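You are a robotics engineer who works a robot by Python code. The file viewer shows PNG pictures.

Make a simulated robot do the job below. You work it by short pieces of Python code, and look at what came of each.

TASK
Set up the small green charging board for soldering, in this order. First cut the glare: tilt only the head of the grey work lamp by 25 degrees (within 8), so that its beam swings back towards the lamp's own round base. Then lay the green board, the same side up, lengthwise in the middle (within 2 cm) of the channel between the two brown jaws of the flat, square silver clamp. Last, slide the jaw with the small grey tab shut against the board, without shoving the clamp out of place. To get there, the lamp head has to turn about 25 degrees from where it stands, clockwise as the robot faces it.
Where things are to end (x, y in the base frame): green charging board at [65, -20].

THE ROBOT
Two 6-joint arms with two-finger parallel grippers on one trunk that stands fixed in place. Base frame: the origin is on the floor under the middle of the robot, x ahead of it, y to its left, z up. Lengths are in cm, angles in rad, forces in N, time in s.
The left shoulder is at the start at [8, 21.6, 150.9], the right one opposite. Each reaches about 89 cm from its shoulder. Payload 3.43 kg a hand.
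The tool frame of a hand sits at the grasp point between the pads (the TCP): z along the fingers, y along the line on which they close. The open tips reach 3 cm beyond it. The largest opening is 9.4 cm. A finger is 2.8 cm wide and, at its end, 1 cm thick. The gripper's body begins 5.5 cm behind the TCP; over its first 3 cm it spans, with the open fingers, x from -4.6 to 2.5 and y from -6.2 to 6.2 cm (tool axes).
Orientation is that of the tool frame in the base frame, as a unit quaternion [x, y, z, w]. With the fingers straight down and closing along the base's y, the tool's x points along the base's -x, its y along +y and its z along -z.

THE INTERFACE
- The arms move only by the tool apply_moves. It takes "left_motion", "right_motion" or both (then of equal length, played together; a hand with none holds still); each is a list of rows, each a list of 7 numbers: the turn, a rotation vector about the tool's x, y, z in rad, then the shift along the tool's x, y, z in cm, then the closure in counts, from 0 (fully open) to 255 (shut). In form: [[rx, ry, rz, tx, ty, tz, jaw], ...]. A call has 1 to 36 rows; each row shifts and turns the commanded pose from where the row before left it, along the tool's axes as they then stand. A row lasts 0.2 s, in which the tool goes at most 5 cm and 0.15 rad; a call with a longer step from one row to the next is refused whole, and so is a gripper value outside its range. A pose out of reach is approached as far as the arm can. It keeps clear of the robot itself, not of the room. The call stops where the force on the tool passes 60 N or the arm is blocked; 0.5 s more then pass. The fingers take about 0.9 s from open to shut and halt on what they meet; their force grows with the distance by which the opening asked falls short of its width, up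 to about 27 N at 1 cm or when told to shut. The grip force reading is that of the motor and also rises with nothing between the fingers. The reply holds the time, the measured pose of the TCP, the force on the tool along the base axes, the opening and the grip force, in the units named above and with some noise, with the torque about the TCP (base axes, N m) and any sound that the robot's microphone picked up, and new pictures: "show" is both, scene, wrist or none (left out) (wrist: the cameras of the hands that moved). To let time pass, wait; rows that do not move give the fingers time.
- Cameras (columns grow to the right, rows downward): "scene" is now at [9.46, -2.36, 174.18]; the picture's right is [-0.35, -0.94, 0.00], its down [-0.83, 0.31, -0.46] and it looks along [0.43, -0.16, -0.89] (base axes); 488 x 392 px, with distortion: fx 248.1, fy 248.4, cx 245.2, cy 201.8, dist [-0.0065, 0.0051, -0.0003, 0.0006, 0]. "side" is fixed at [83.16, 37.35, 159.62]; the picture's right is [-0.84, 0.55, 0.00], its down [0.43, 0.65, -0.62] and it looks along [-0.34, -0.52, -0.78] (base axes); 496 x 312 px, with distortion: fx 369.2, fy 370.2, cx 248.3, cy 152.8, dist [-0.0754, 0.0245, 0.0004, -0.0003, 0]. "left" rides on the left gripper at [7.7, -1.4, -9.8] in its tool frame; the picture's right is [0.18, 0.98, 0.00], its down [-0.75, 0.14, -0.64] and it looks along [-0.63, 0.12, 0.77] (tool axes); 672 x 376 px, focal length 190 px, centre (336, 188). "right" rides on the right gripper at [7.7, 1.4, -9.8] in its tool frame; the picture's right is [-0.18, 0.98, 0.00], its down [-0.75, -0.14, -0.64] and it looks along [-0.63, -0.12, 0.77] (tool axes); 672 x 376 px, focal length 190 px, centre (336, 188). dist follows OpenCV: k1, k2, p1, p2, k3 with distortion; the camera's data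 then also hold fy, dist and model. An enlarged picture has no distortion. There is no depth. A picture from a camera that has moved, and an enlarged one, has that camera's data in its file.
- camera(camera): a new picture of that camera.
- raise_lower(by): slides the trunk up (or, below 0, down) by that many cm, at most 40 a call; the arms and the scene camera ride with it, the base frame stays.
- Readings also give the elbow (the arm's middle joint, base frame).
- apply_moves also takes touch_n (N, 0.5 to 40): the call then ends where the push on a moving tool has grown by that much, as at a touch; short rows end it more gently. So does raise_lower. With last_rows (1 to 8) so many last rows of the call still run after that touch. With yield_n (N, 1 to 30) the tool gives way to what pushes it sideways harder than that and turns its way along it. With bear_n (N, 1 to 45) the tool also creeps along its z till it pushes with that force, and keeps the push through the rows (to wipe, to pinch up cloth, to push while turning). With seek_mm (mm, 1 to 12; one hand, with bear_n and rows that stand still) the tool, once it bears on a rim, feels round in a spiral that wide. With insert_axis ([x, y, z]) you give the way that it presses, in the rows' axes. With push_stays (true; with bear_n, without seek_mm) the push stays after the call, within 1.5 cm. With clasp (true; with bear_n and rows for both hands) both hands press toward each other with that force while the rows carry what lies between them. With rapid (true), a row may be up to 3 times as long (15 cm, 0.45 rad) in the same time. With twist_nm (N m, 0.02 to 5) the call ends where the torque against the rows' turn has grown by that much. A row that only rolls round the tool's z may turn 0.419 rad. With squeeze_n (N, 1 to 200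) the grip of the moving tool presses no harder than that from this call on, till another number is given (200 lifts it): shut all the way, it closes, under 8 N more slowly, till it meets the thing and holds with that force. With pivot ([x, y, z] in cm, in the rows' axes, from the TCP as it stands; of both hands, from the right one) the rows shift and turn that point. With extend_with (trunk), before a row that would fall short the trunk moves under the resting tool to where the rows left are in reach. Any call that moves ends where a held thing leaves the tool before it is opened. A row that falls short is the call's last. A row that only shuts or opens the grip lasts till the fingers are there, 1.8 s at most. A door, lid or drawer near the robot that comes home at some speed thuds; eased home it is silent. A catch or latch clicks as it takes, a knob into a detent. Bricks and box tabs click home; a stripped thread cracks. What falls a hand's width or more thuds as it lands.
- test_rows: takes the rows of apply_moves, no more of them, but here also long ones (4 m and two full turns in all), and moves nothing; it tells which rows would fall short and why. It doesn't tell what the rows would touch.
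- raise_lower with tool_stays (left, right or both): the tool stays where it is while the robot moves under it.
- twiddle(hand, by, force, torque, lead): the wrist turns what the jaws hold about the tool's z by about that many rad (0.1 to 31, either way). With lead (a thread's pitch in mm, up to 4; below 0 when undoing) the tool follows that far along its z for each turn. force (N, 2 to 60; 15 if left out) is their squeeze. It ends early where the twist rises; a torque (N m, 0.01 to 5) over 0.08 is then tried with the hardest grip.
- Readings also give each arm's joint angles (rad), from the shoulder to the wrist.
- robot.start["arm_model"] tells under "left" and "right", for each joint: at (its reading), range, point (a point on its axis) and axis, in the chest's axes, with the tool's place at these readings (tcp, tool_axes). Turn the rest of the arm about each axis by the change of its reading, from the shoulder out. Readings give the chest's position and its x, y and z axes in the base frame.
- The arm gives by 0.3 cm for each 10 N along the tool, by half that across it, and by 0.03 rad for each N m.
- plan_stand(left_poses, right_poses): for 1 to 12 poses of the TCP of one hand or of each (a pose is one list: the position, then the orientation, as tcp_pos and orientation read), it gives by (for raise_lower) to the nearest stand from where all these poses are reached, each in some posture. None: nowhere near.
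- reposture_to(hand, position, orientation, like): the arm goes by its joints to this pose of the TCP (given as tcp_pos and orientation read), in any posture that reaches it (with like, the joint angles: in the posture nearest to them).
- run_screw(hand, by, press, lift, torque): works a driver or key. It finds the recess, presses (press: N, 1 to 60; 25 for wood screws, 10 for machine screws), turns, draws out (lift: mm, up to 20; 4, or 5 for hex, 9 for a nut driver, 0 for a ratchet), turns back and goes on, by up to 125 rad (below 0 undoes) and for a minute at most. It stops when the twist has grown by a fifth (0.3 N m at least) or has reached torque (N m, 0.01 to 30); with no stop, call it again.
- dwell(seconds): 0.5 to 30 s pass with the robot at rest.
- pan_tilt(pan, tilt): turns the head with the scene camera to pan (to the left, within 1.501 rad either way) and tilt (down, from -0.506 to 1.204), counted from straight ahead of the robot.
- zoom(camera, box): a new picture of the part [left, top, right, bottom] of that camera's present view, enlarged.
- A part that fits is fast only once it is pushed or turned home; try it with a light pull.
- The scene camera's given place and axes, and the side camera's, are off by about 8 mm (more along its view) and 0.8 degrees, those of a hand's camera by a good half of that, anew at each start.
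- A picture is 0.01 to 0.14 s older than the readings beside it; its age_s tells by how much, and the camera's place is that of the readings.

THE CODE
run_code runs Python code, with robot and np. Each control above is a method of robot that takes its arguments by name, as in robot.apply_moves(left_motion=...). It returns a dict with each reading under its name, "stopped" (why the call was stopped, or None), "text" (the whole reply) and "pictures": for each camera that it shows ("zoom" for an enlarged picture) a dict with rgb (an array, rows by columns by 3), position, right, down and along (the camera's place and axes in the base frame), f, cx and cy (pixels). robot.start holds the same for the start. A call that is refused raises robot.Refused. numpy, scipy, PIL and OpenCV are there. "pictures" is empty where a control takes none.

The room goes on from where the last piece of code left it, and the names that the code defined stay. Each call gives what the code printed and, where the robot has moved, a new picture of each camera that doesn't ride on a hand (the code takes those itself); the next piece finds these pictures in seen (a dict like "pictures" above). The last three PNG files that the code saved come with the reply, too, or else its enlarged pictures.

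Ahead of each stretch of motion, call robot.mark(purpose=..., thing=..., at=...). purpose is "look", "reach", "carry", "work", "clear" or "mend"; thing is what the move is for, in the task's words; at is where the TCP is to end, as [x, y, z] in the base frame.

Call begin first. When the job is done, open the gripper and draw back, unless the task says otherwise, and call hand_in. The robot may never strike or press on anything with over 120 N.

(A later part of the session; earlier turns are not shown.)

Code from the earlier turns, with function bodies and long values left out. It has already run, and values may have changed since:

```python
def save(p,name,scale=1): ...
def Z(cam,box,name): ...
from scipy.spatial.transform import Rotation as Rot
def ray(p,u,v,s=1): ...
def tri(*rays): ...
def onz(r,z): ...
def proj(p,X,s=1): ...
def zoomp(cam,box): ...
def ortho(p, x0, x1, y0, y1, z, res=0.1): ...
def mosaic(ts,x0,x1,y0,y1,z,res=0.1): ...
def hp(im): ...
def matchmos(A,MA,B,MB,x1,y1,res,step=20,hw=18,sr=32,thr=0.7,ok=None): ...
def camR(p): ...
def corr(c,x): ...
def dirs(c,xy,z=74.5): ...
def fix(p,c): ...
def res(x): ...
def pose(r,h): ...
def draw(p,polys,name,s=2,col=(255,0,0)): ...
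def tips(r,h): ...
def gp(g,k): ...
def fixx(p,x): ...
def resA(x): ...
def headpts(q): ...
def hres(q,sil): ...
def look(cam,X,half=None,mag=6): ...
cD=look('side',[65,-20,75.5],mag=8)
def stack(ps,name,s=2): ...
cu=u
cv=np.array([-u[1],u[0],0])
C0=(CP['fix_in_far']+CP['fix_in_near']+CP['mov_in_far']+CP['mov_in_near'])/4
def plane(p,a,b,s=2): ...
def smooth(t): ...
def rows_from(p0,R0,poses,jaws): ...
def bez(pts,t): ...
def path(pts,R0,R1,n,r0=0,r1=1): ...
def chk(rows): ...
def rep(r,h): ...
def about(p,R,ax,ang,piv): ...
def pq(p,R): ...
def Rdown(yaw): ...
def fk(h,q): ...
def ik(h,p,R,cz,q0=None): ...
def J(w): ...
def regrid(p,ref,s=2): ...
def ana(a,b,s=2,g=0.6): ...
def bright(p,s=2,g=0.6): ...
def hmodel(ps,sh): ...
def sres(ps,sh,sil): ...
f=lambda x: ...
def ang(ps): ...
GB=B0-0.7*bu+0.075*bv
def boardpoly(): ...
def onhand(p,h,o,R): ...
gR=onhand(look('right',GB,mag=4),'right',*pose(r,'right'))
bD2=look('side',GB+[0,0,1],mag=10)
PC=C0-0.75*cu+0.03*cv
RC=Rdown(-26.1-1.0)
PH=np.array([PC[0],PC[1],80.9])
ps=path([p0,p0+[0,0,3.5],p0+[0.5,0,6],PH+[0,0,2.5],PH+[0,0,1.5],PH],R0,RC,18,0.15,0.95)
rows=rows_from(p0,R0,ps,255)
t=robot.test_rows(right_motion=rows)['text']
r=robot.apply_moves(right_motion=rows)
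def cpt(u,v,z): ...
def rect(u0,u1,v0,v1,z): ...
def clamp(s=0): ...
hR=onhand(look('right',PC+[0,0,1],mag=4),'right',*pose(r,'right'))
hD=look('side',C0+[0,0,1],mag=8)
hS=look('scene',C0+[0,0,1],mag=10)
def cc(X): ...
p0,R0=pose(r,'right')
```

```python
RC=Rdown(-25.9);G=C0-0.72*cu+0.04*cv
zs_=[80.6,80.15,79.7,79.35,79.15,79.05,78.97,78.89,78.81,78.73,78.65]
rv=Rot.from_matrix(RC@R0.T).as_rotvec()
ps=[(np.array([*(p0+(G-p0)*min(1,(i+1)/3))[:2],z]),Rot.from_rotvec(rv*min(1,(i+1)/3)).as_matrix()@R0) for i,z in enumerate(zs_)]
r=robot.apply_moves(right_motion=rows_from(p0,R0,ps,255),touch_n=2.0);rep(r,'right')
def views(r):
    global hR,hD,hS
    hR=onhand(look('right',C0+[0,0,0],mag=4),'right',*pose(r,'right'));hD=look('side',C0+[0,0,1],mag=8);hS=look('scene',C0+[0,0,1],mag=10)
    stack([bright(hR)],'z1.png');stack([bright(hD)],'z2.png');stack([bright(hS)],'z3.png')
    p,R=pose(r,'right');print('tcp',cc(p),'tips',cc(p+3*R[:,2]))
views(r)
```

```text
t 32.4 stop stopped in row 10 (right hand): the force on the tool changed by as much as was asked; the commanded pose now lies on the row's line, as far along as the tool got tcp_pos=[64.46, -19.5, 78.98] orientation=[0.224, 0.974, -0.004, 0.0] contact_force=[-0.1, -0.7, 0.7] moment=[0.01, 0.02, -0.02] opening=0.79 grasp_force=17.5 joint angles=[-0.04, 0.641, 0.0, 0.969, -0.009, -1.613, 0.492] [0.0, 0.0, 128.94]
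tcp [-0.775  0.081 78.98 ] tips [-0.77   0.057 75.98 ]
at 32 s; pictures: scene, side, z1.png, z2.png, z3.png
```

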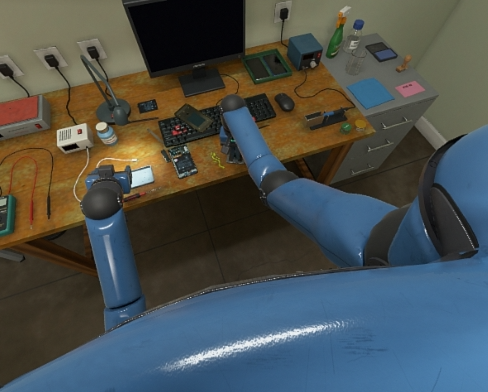

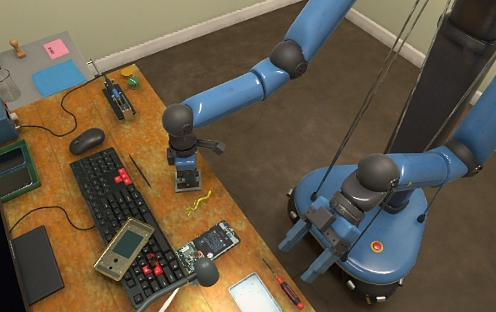

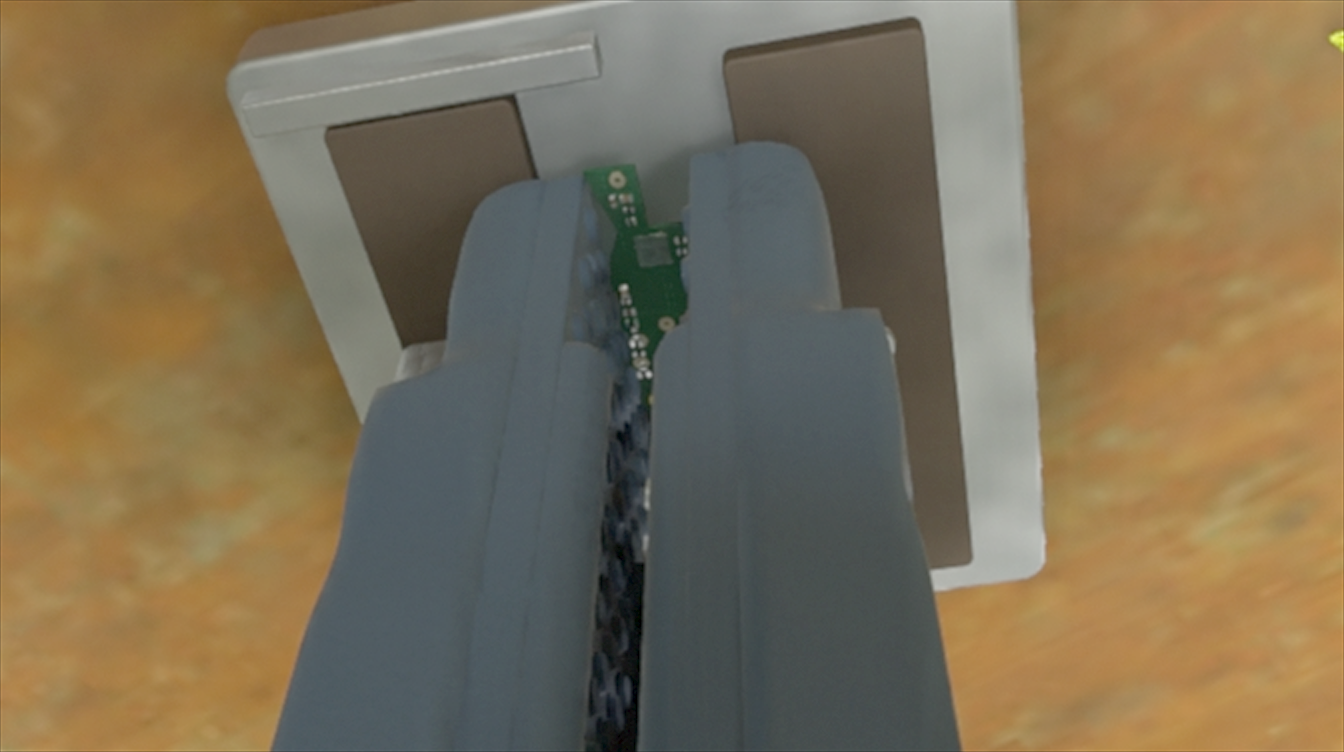

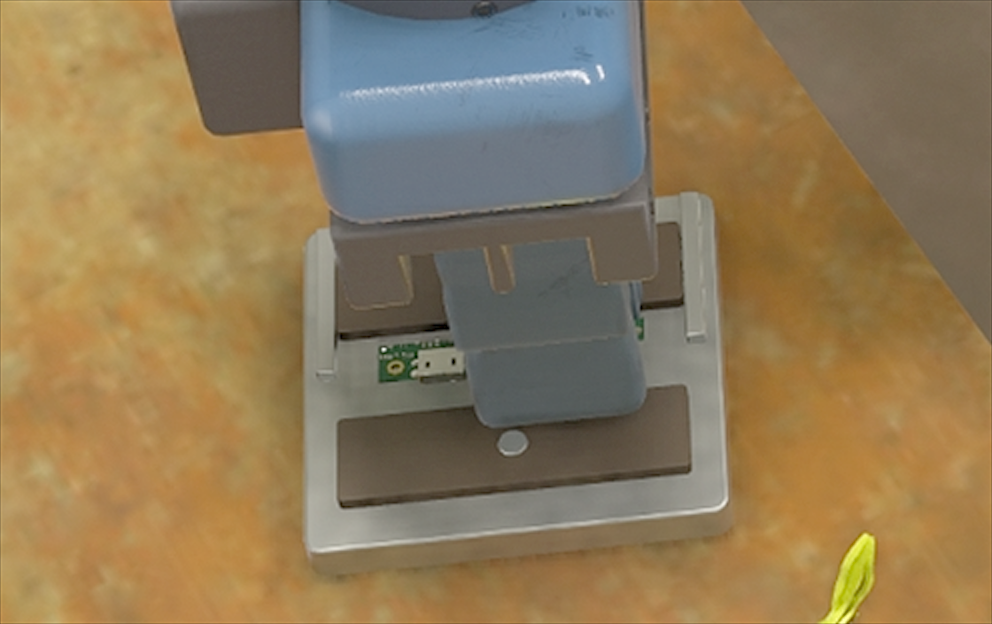

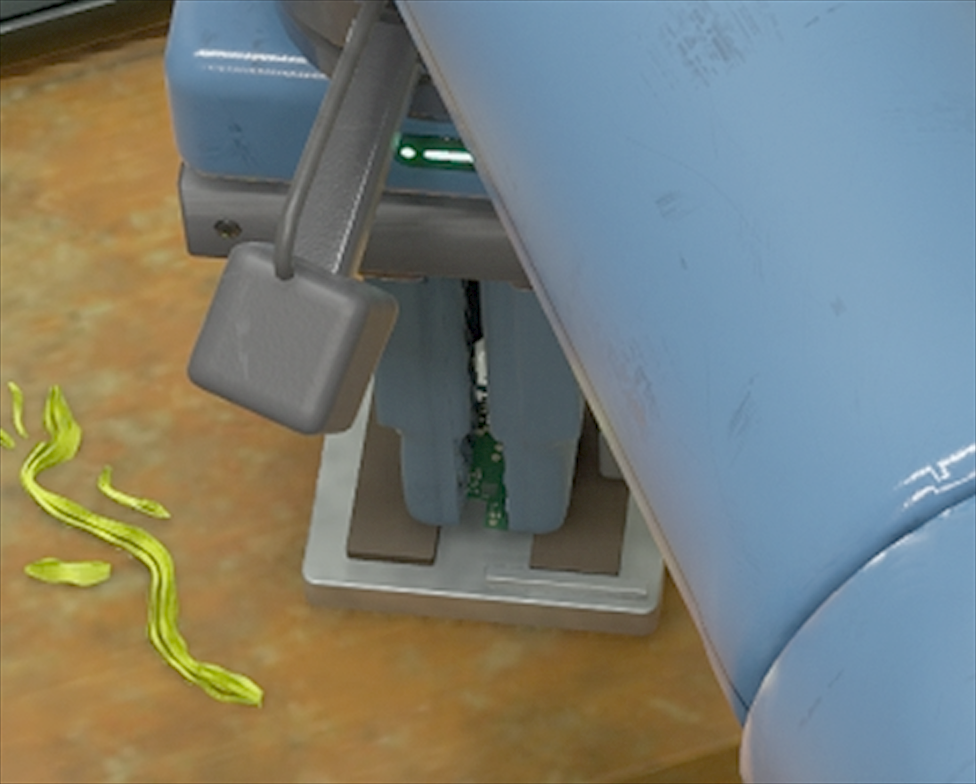

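```python
p0,R0=pose(r,'right')
PU=cpt(-0.6,0,81.0)
robot.mark(purpose='clear',thing='green charging board',at=[float(a) for a in PU])
ps=path([p0,p0+[0,0,1.5],PU],R0,R0,5)
rows=[[0,0,0,0,0,0,J(1.45)],[0,0,0,0,0,0,J(1.45)]]
r=robot.apply_moves(right_motion=rows);rep(r,'right')
if r['right_opening']>1.25:
    r=robot.apply_moves(right_motion=rows_from(p0,R0,ps,J(1.45)));rep(r,'right')
views(r)
```

```text
t 33.4 stop None tcp_pos=[64.47, -19.5, 78.99] orientation=[0.224, 0.974, -0.004, 0.0] contact_force=[-0.6, 1.0, 1.4] moment=[-0.03, 0.0, 0.0] opening=1.48 grasp_force=0.1 joint angles=[-0.04, 0.642, 0.0, 0.967, -0.009, -1.611, 0.492] [0.0, 0.0, 128.94]
t 34.6 stop None tcp_pos=[64.51, -19.54, 81.04] orientation=[0.224, 0.974, -0.004, 0.0] contact_force=[0.1, 0.3, 0.0] moment=[-0.01, -0.02, 0.0] opening=1.48 grasp_force=0.0 joint angles=[-0.038, 0.642, 0.0, 1.028, -0.009, -1.672, 0.49] [0.01, 0.0, 128.94]
tcp [-0.713  0.067 81.04 ] tips [-0.707  0.043 78.04 ]
at 35 s; pictures: scene, side, z1.png, z2.png, z3.png
```

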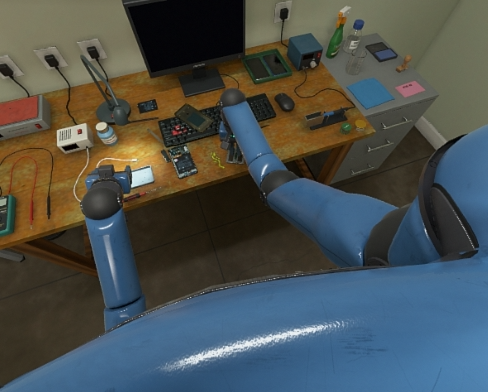

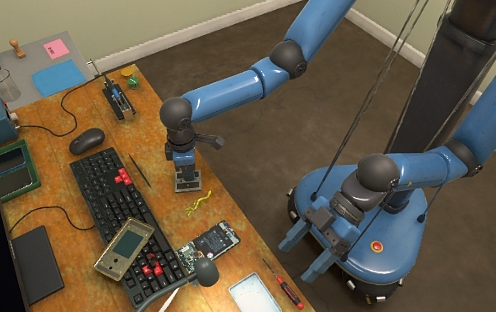

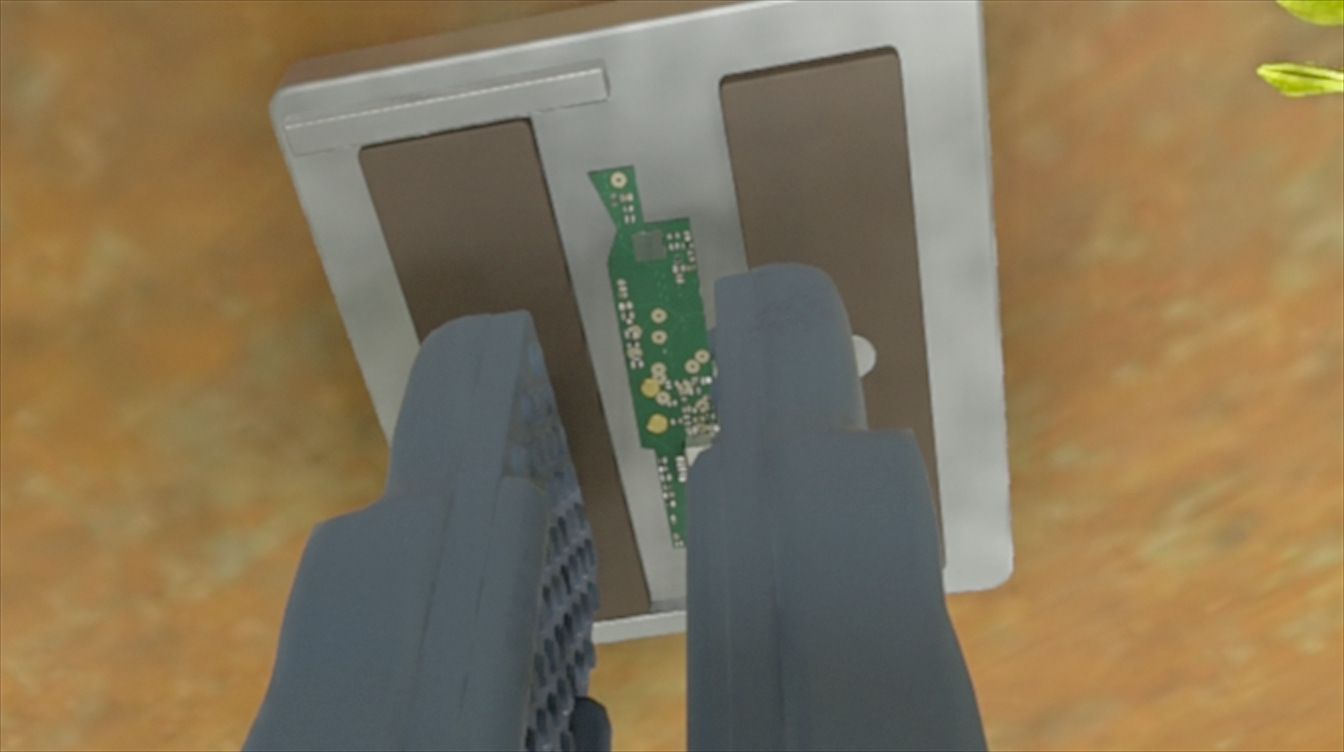

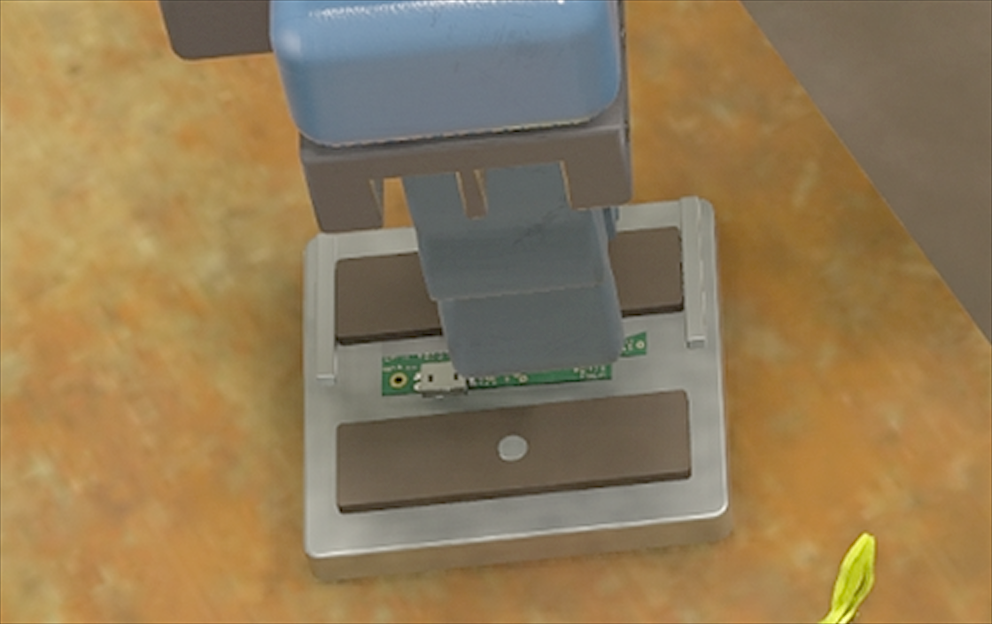

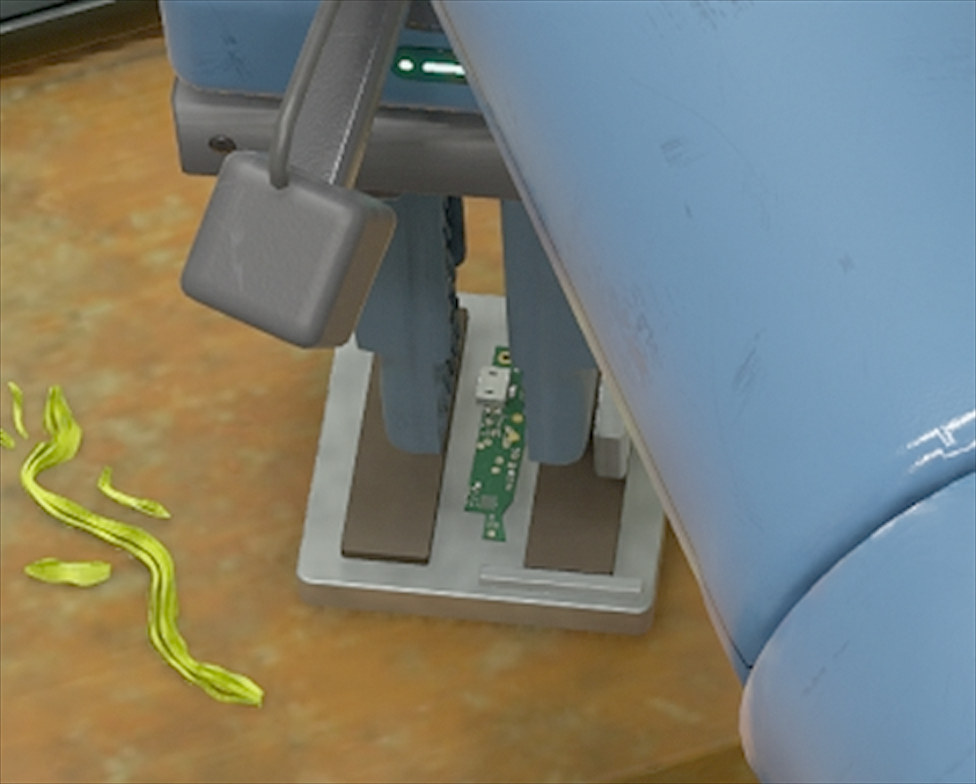

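```python
print('dot D',cc(onz(ray(hD,512,448,2),75.88)))
p0,R0=pose(r,'right');RC=Rdown(-26.1);PT=cpt(0,-0.45,79.25)
robot.mark(purpose='reach',thing='jaw with the small grey tab',at=[float(a) for a in PT])
PA=cpt(0,-0.45,80.85)
r=robot.apply_moves(right_motion=rows_from(p0,R0,path([p0,PA],R0,RC,3),J(5.1)));rep(r,'right')
assert r['right_opening']>4.9
p0,R0=pose(r,'right')
r=robot.apply_moves(right_motion=rows_from(p0,R0,path([p0,PT],R0,RC,5),J(5.1)),touch_n=3);rep(r,'right')
views(r)
```

```text
dot D [ 0.005  1.87  75.88 ]
t 35.7 stop None tcp_pos=[64.95, -20.45, 80.93] orientation=[0.225, 0.974, 0.0, 0.0] contact_force=[0.3, 0.1, 0.3] moment=[0.02, 0.02, -0.01] opening=5.07 grasp_force=0.1 joint angles=[-0.019, 0.653, 0.0, 1.005, 0.0, -1.656, 0.473] [0.01, 0.0, 128.94]
t 37.0 stop None tcp_pos=[65.04, -20.21, 79.3] orientation=[0.225, 0.974, 0.0, 0.0] contact_force=[0.3, -0.5, 1.1] moment=[-0.02, 0.03, 0.03] opening=5.07 grasp_force=0.1 joint angles=[-0.024, 0.658, 0.0, 0.942, 0.0, -1.6, 0.478] [0.01, 0.0, 128.94]
tcp [ 0.058 -0.301 79.3  ] tips [ 0.058 -0.301 76.3  ]
at 37 s; pictures: scene, side, z1.png, z2.png, z3.png
```

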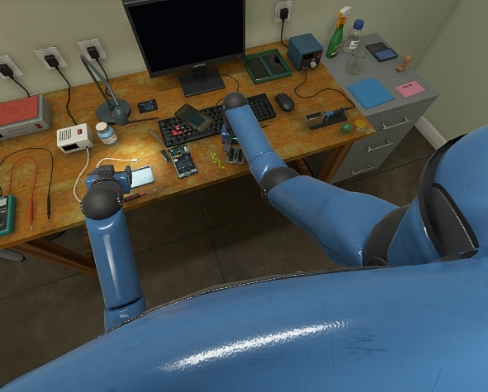

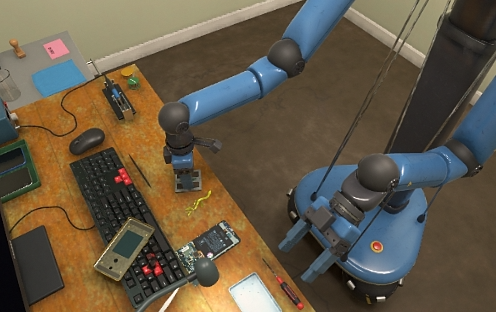

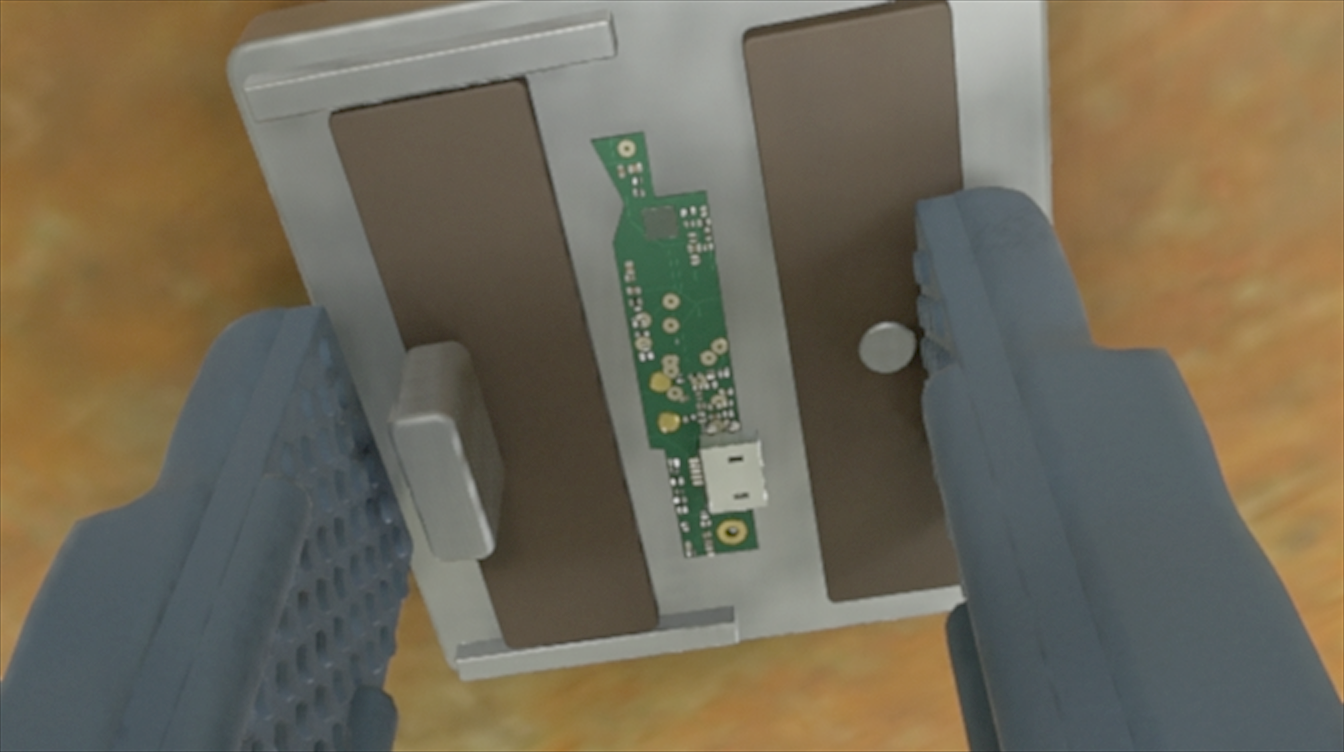

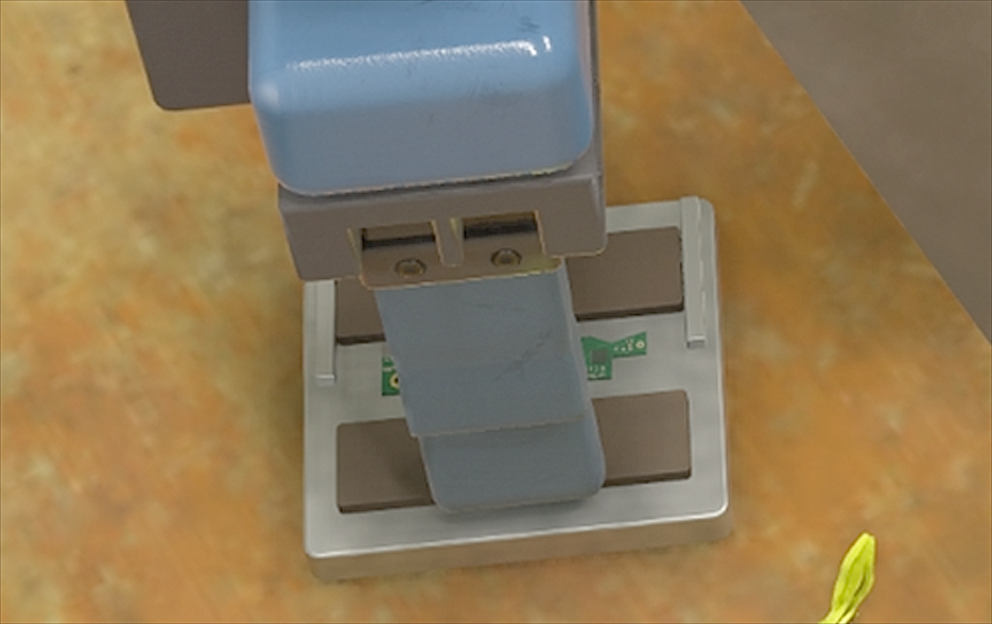

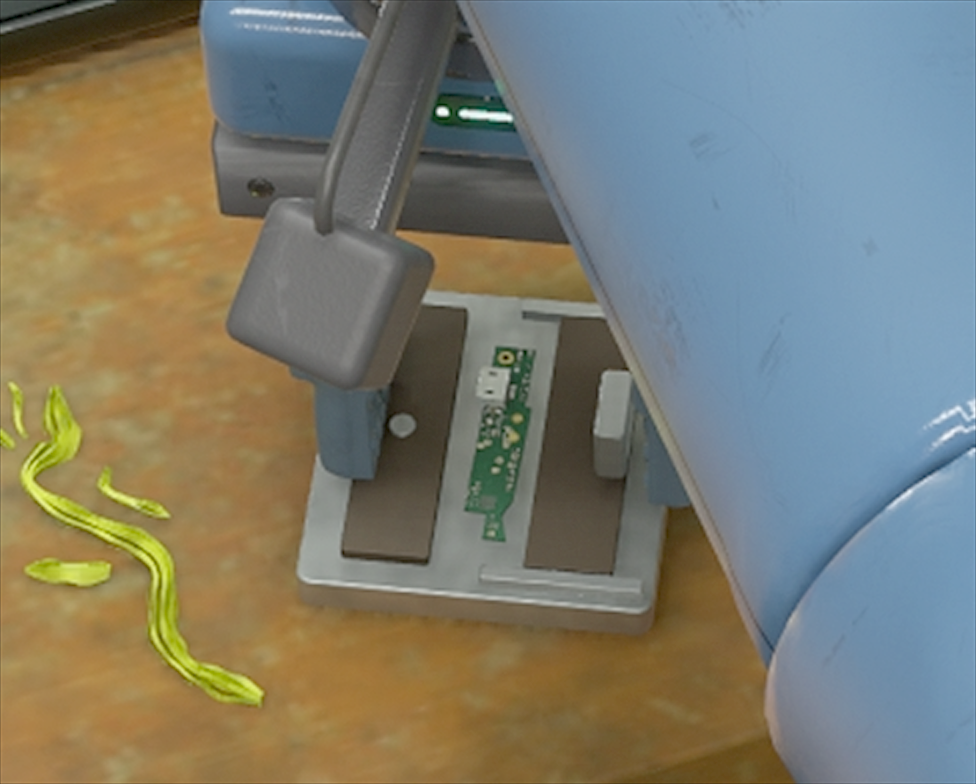

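```python
preD,preS,preR=hD,hS,hR
robot.mark(purpose='work',thing='jaw with the small grey tab',at=[float(a) for a in cpt(0,0.8,79.2)])
rows=[[0,0,0,0,d,z,J(5.1)] for d,z in((.15,.05),(.17,.05),(.15,0),(.13,0),(.13,0),(.12,0))]
r=robot.apply_moves(right_motion=rows,touch_n=4);rep(r,'right')
views(r);stack([bright(hD),ana(preD,hD)],'z2.png')
```

```text
t 38.5 stop None tcp_pos=[65.16, -19.58, 79.17] orientation=[0.225, 0.974, -0.001, 0.0] contact_force=[-1.5, -1.0, -0.1] moment=[0.01, 0.01, -0.04] opening=5.08 grasp_force=0.4 joint angles=[-0.035, 0.672, 0.0, 0.915, -0.002, -1.587, 0.489] [0.02, 0.0, 128.94]
tcp [-0.111  0.317 79.17 ] tips [-0.11   0.311 76.17 ]
at 38 s; pictures: scene, side, z1.png, z3.png, z2.png
```

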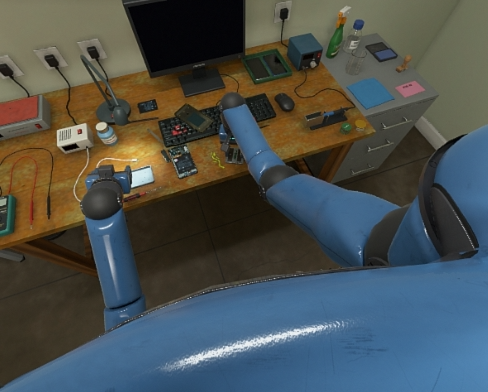

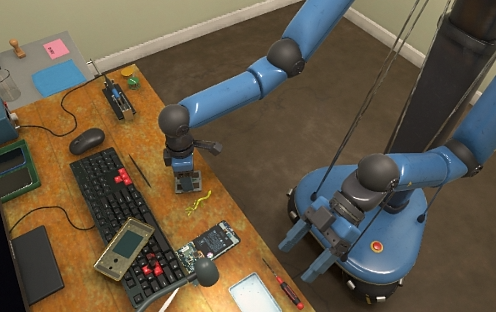

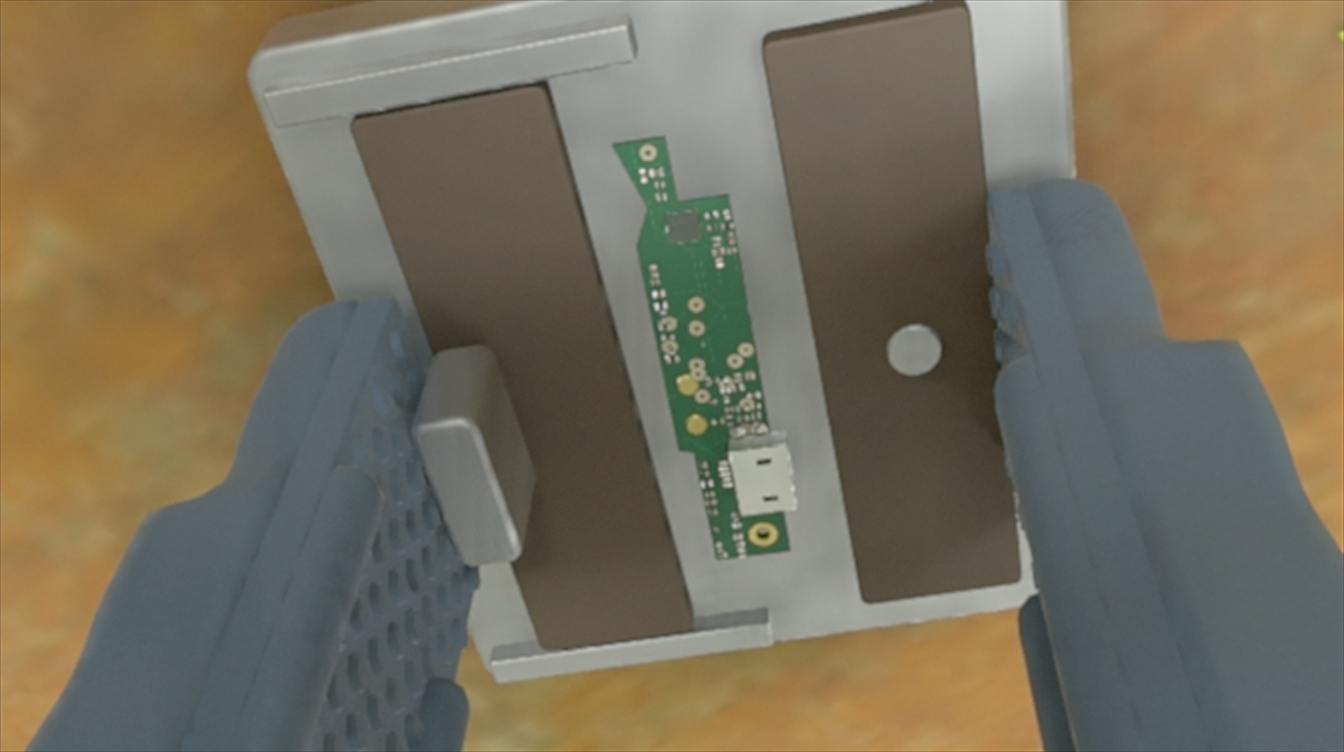

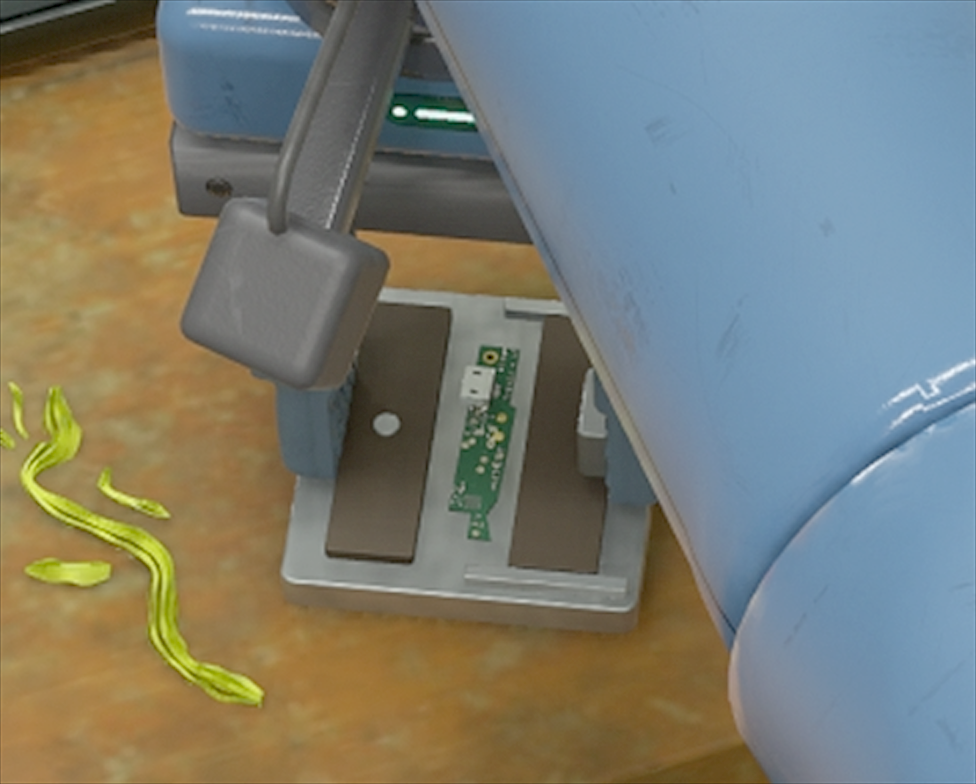

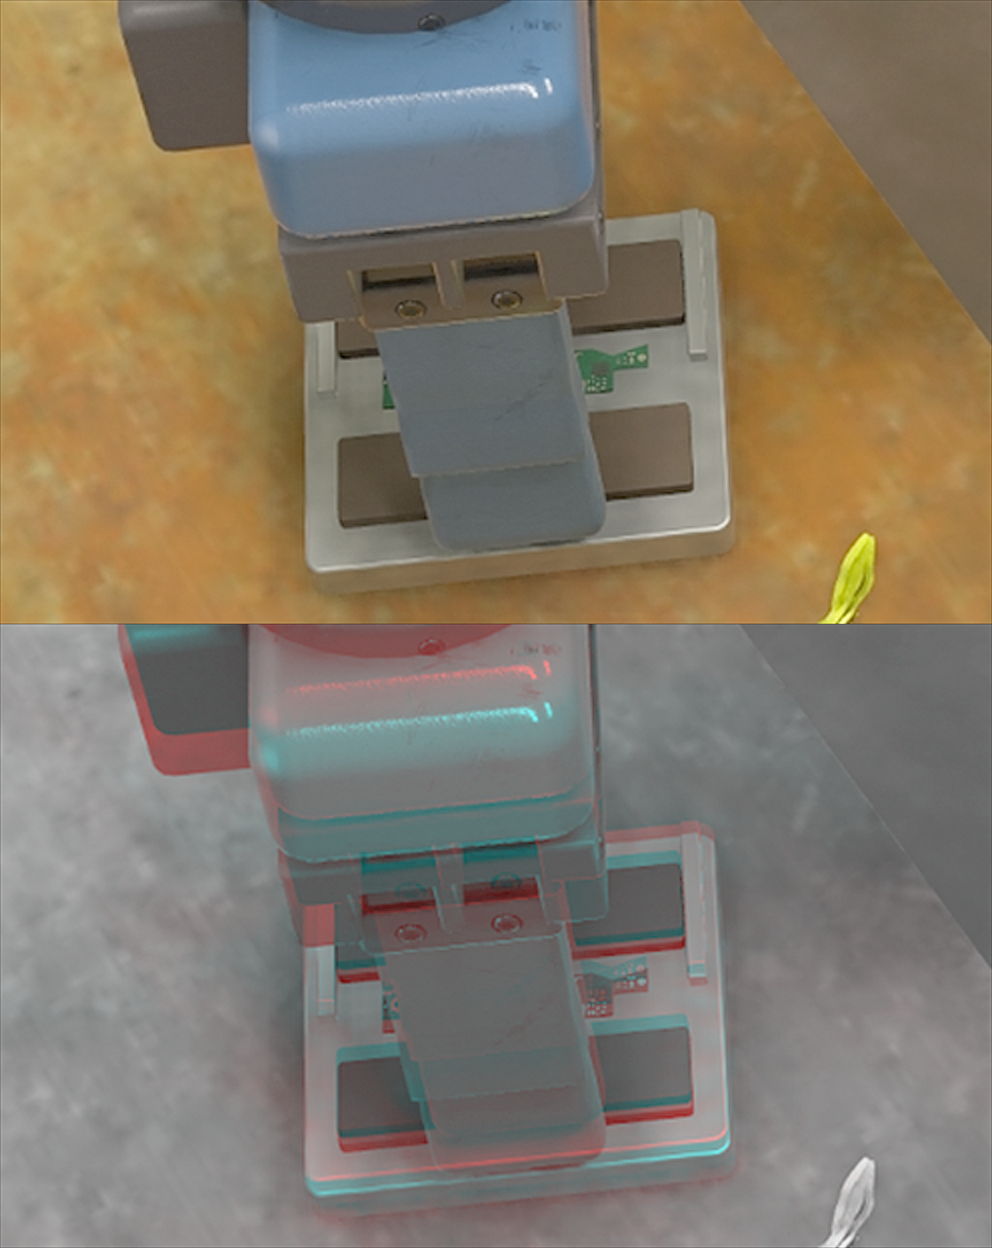

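```python
robot.mark(purpose='reach',thing='jaw with the small grey tab',at=[float(a) for a in cpt(0,0.39,78.75)])
r=robot.apply_moves(right_motion=[[0,0,0,0,0.02,0.04,J(5.9)],[0,0,0,0,0,0.03,J(5.9)]]);rep(r,'right')
assert r['right_opening']>5.75
r=robot.apply_moves(right_motion=[[0,0,0,0,0,z,J(5.9)] for z in(.1,.09,.08,.06,.05)],touch_n=2);rep(r,'right')
views(r)
```

```text
t 39.5 stop None tcp_pos=[65.32, -19.42, 79.08] orientation=[0.229, 0.973, 0.0, -0.001] contact_force=[0.4, -0.6, -0.5] moment=[-0.02, -0.02, 0.03] opening=5.9 grasp_force=0.1 joint angles=[-0.037, 0.677, 0.0, 0.902, 0.0, -1.58, 0.499] [0.01, -0.01, 128.94]
t 41.2 stop stopped in row 5 (right hand): the force on the tool changed by as much as was asked; the commanded pose now lies on the row's line, as far along as the tool got tcp_pos=[65.3, -19.55, 78.78] orientation=[0.228, 0.974, 0.0, 0.0] contact_force=[-0.3, 0.6, 1.2] moment=[-0.05, -0.01, -0.02] opening=5.9 grasp_force=0.1 joint angles=[-0.035, 0.681, 0.0, 0.888, 0.0, -1.569, 0.496] [-0.01, 0.0, 128.94]
tcp [ 0.001  0.406 78.78 ] tips [ 0.001  0.406 75.78 ]
at 41 s; pictures: scene, side, z1.png, z2.png, z3.png
```

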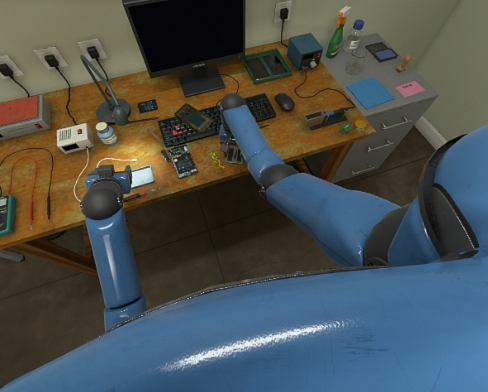

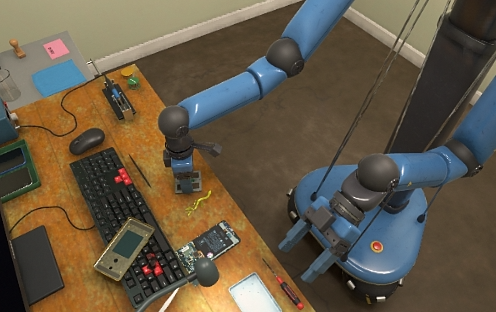

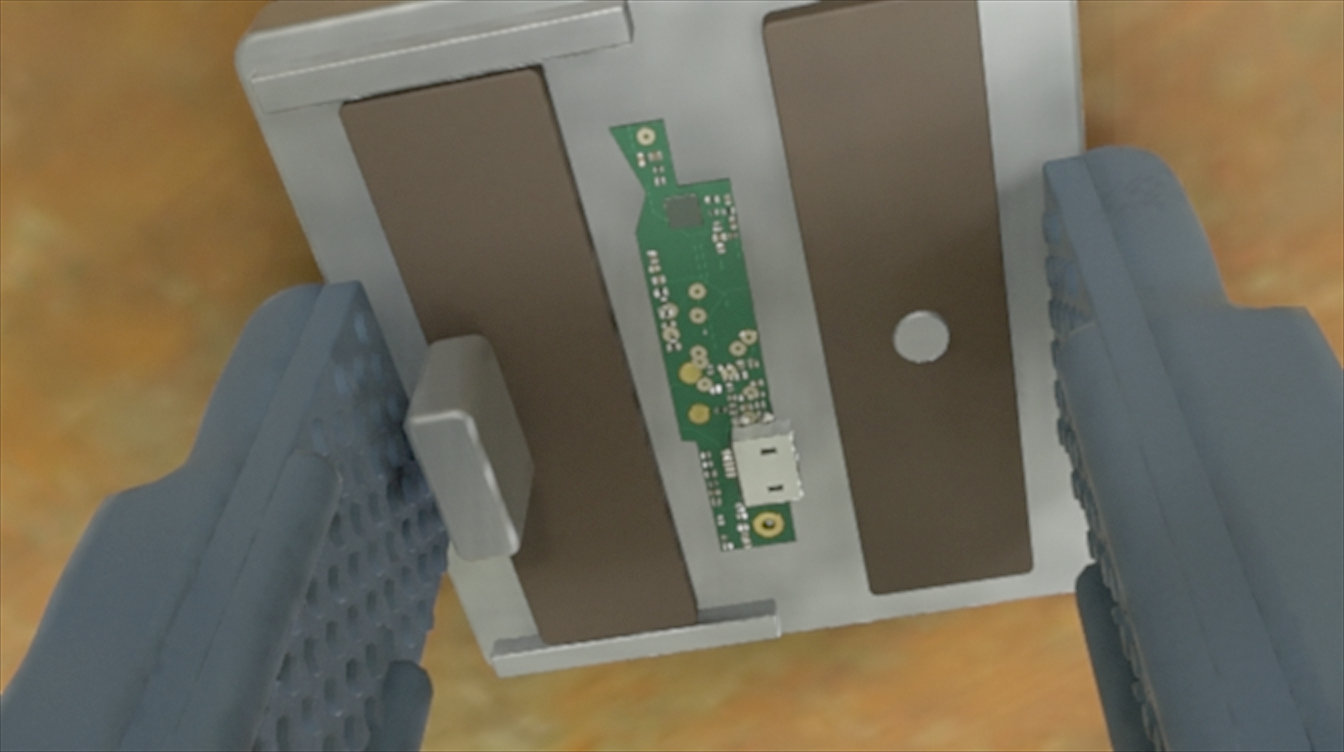

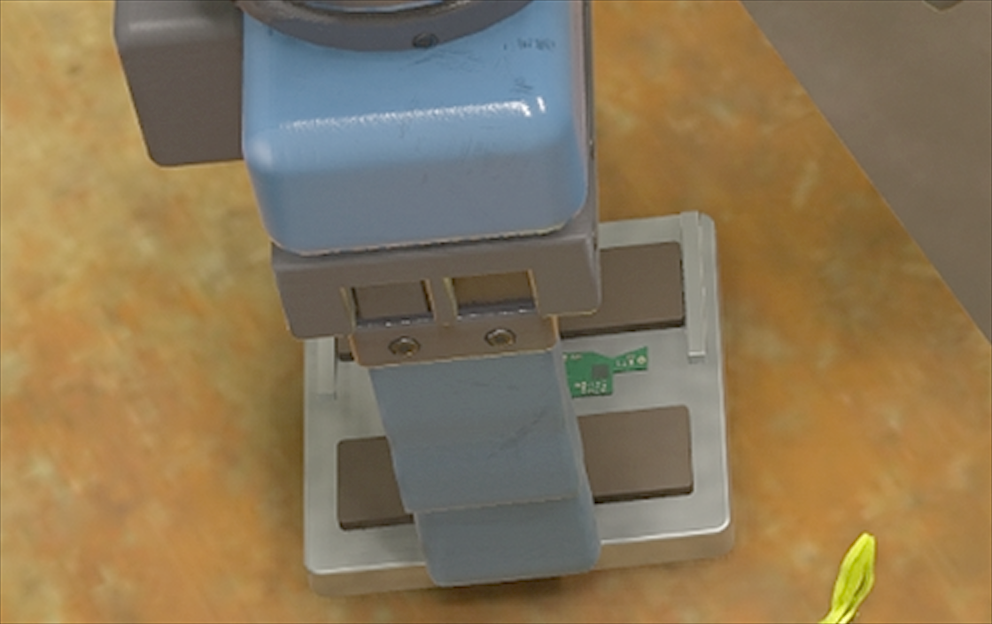

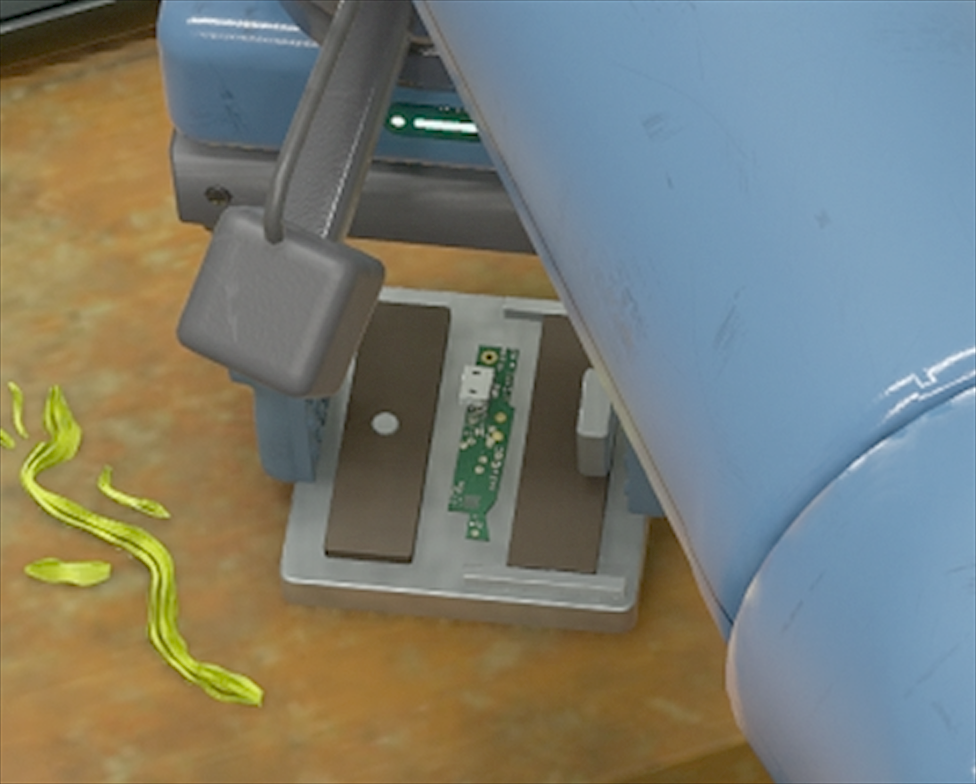

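```python
robot.mark(purpose='work',thing='jaw with the small grey tab',at=[float(a) for a in pose(r,'right')[0]])
rows=[[0,0,0,0,0,z,J(w)] for z,w in((-.02,5.55),(0,5.2),(0,4.87),(0,4.54),(0,4.2),(0,4.2))]
r=robot.apply_moves(right_motion=rows,squeeze_n=7);rep(r,'right');print([l for l in r['text'].split('\n') if 'sound' in l or 'heard' in l])
views(r);stack([bright(hD),ana(cD,hD)],'z2.png')
```

```text
t 42.9 stop stopped in row 4 (right hand): the held thing left the tool; the commanded pose is now the measured one tcp_pos=[65.28, -19.5, 78.79] orientation=[0.228, 0.974, 0.0, 0.0] contact_force=[-0.5, 0.2, -0.7] moment=[-0.02, -0.05, 0.01] opening=4.62 grasp_force=0.2 joint angles=[-0.035, 0.679, 0.0, 0.89, 0.0, -1.571, 0.496] [0.01, 0.0, 128.94]
[]
tcp [-0.039  0.442 78.79 ] tips [-0.039  0.442 75.79 ]
at 43 s; pictures: scene, side, z1.png, z3.png, z2.png
```

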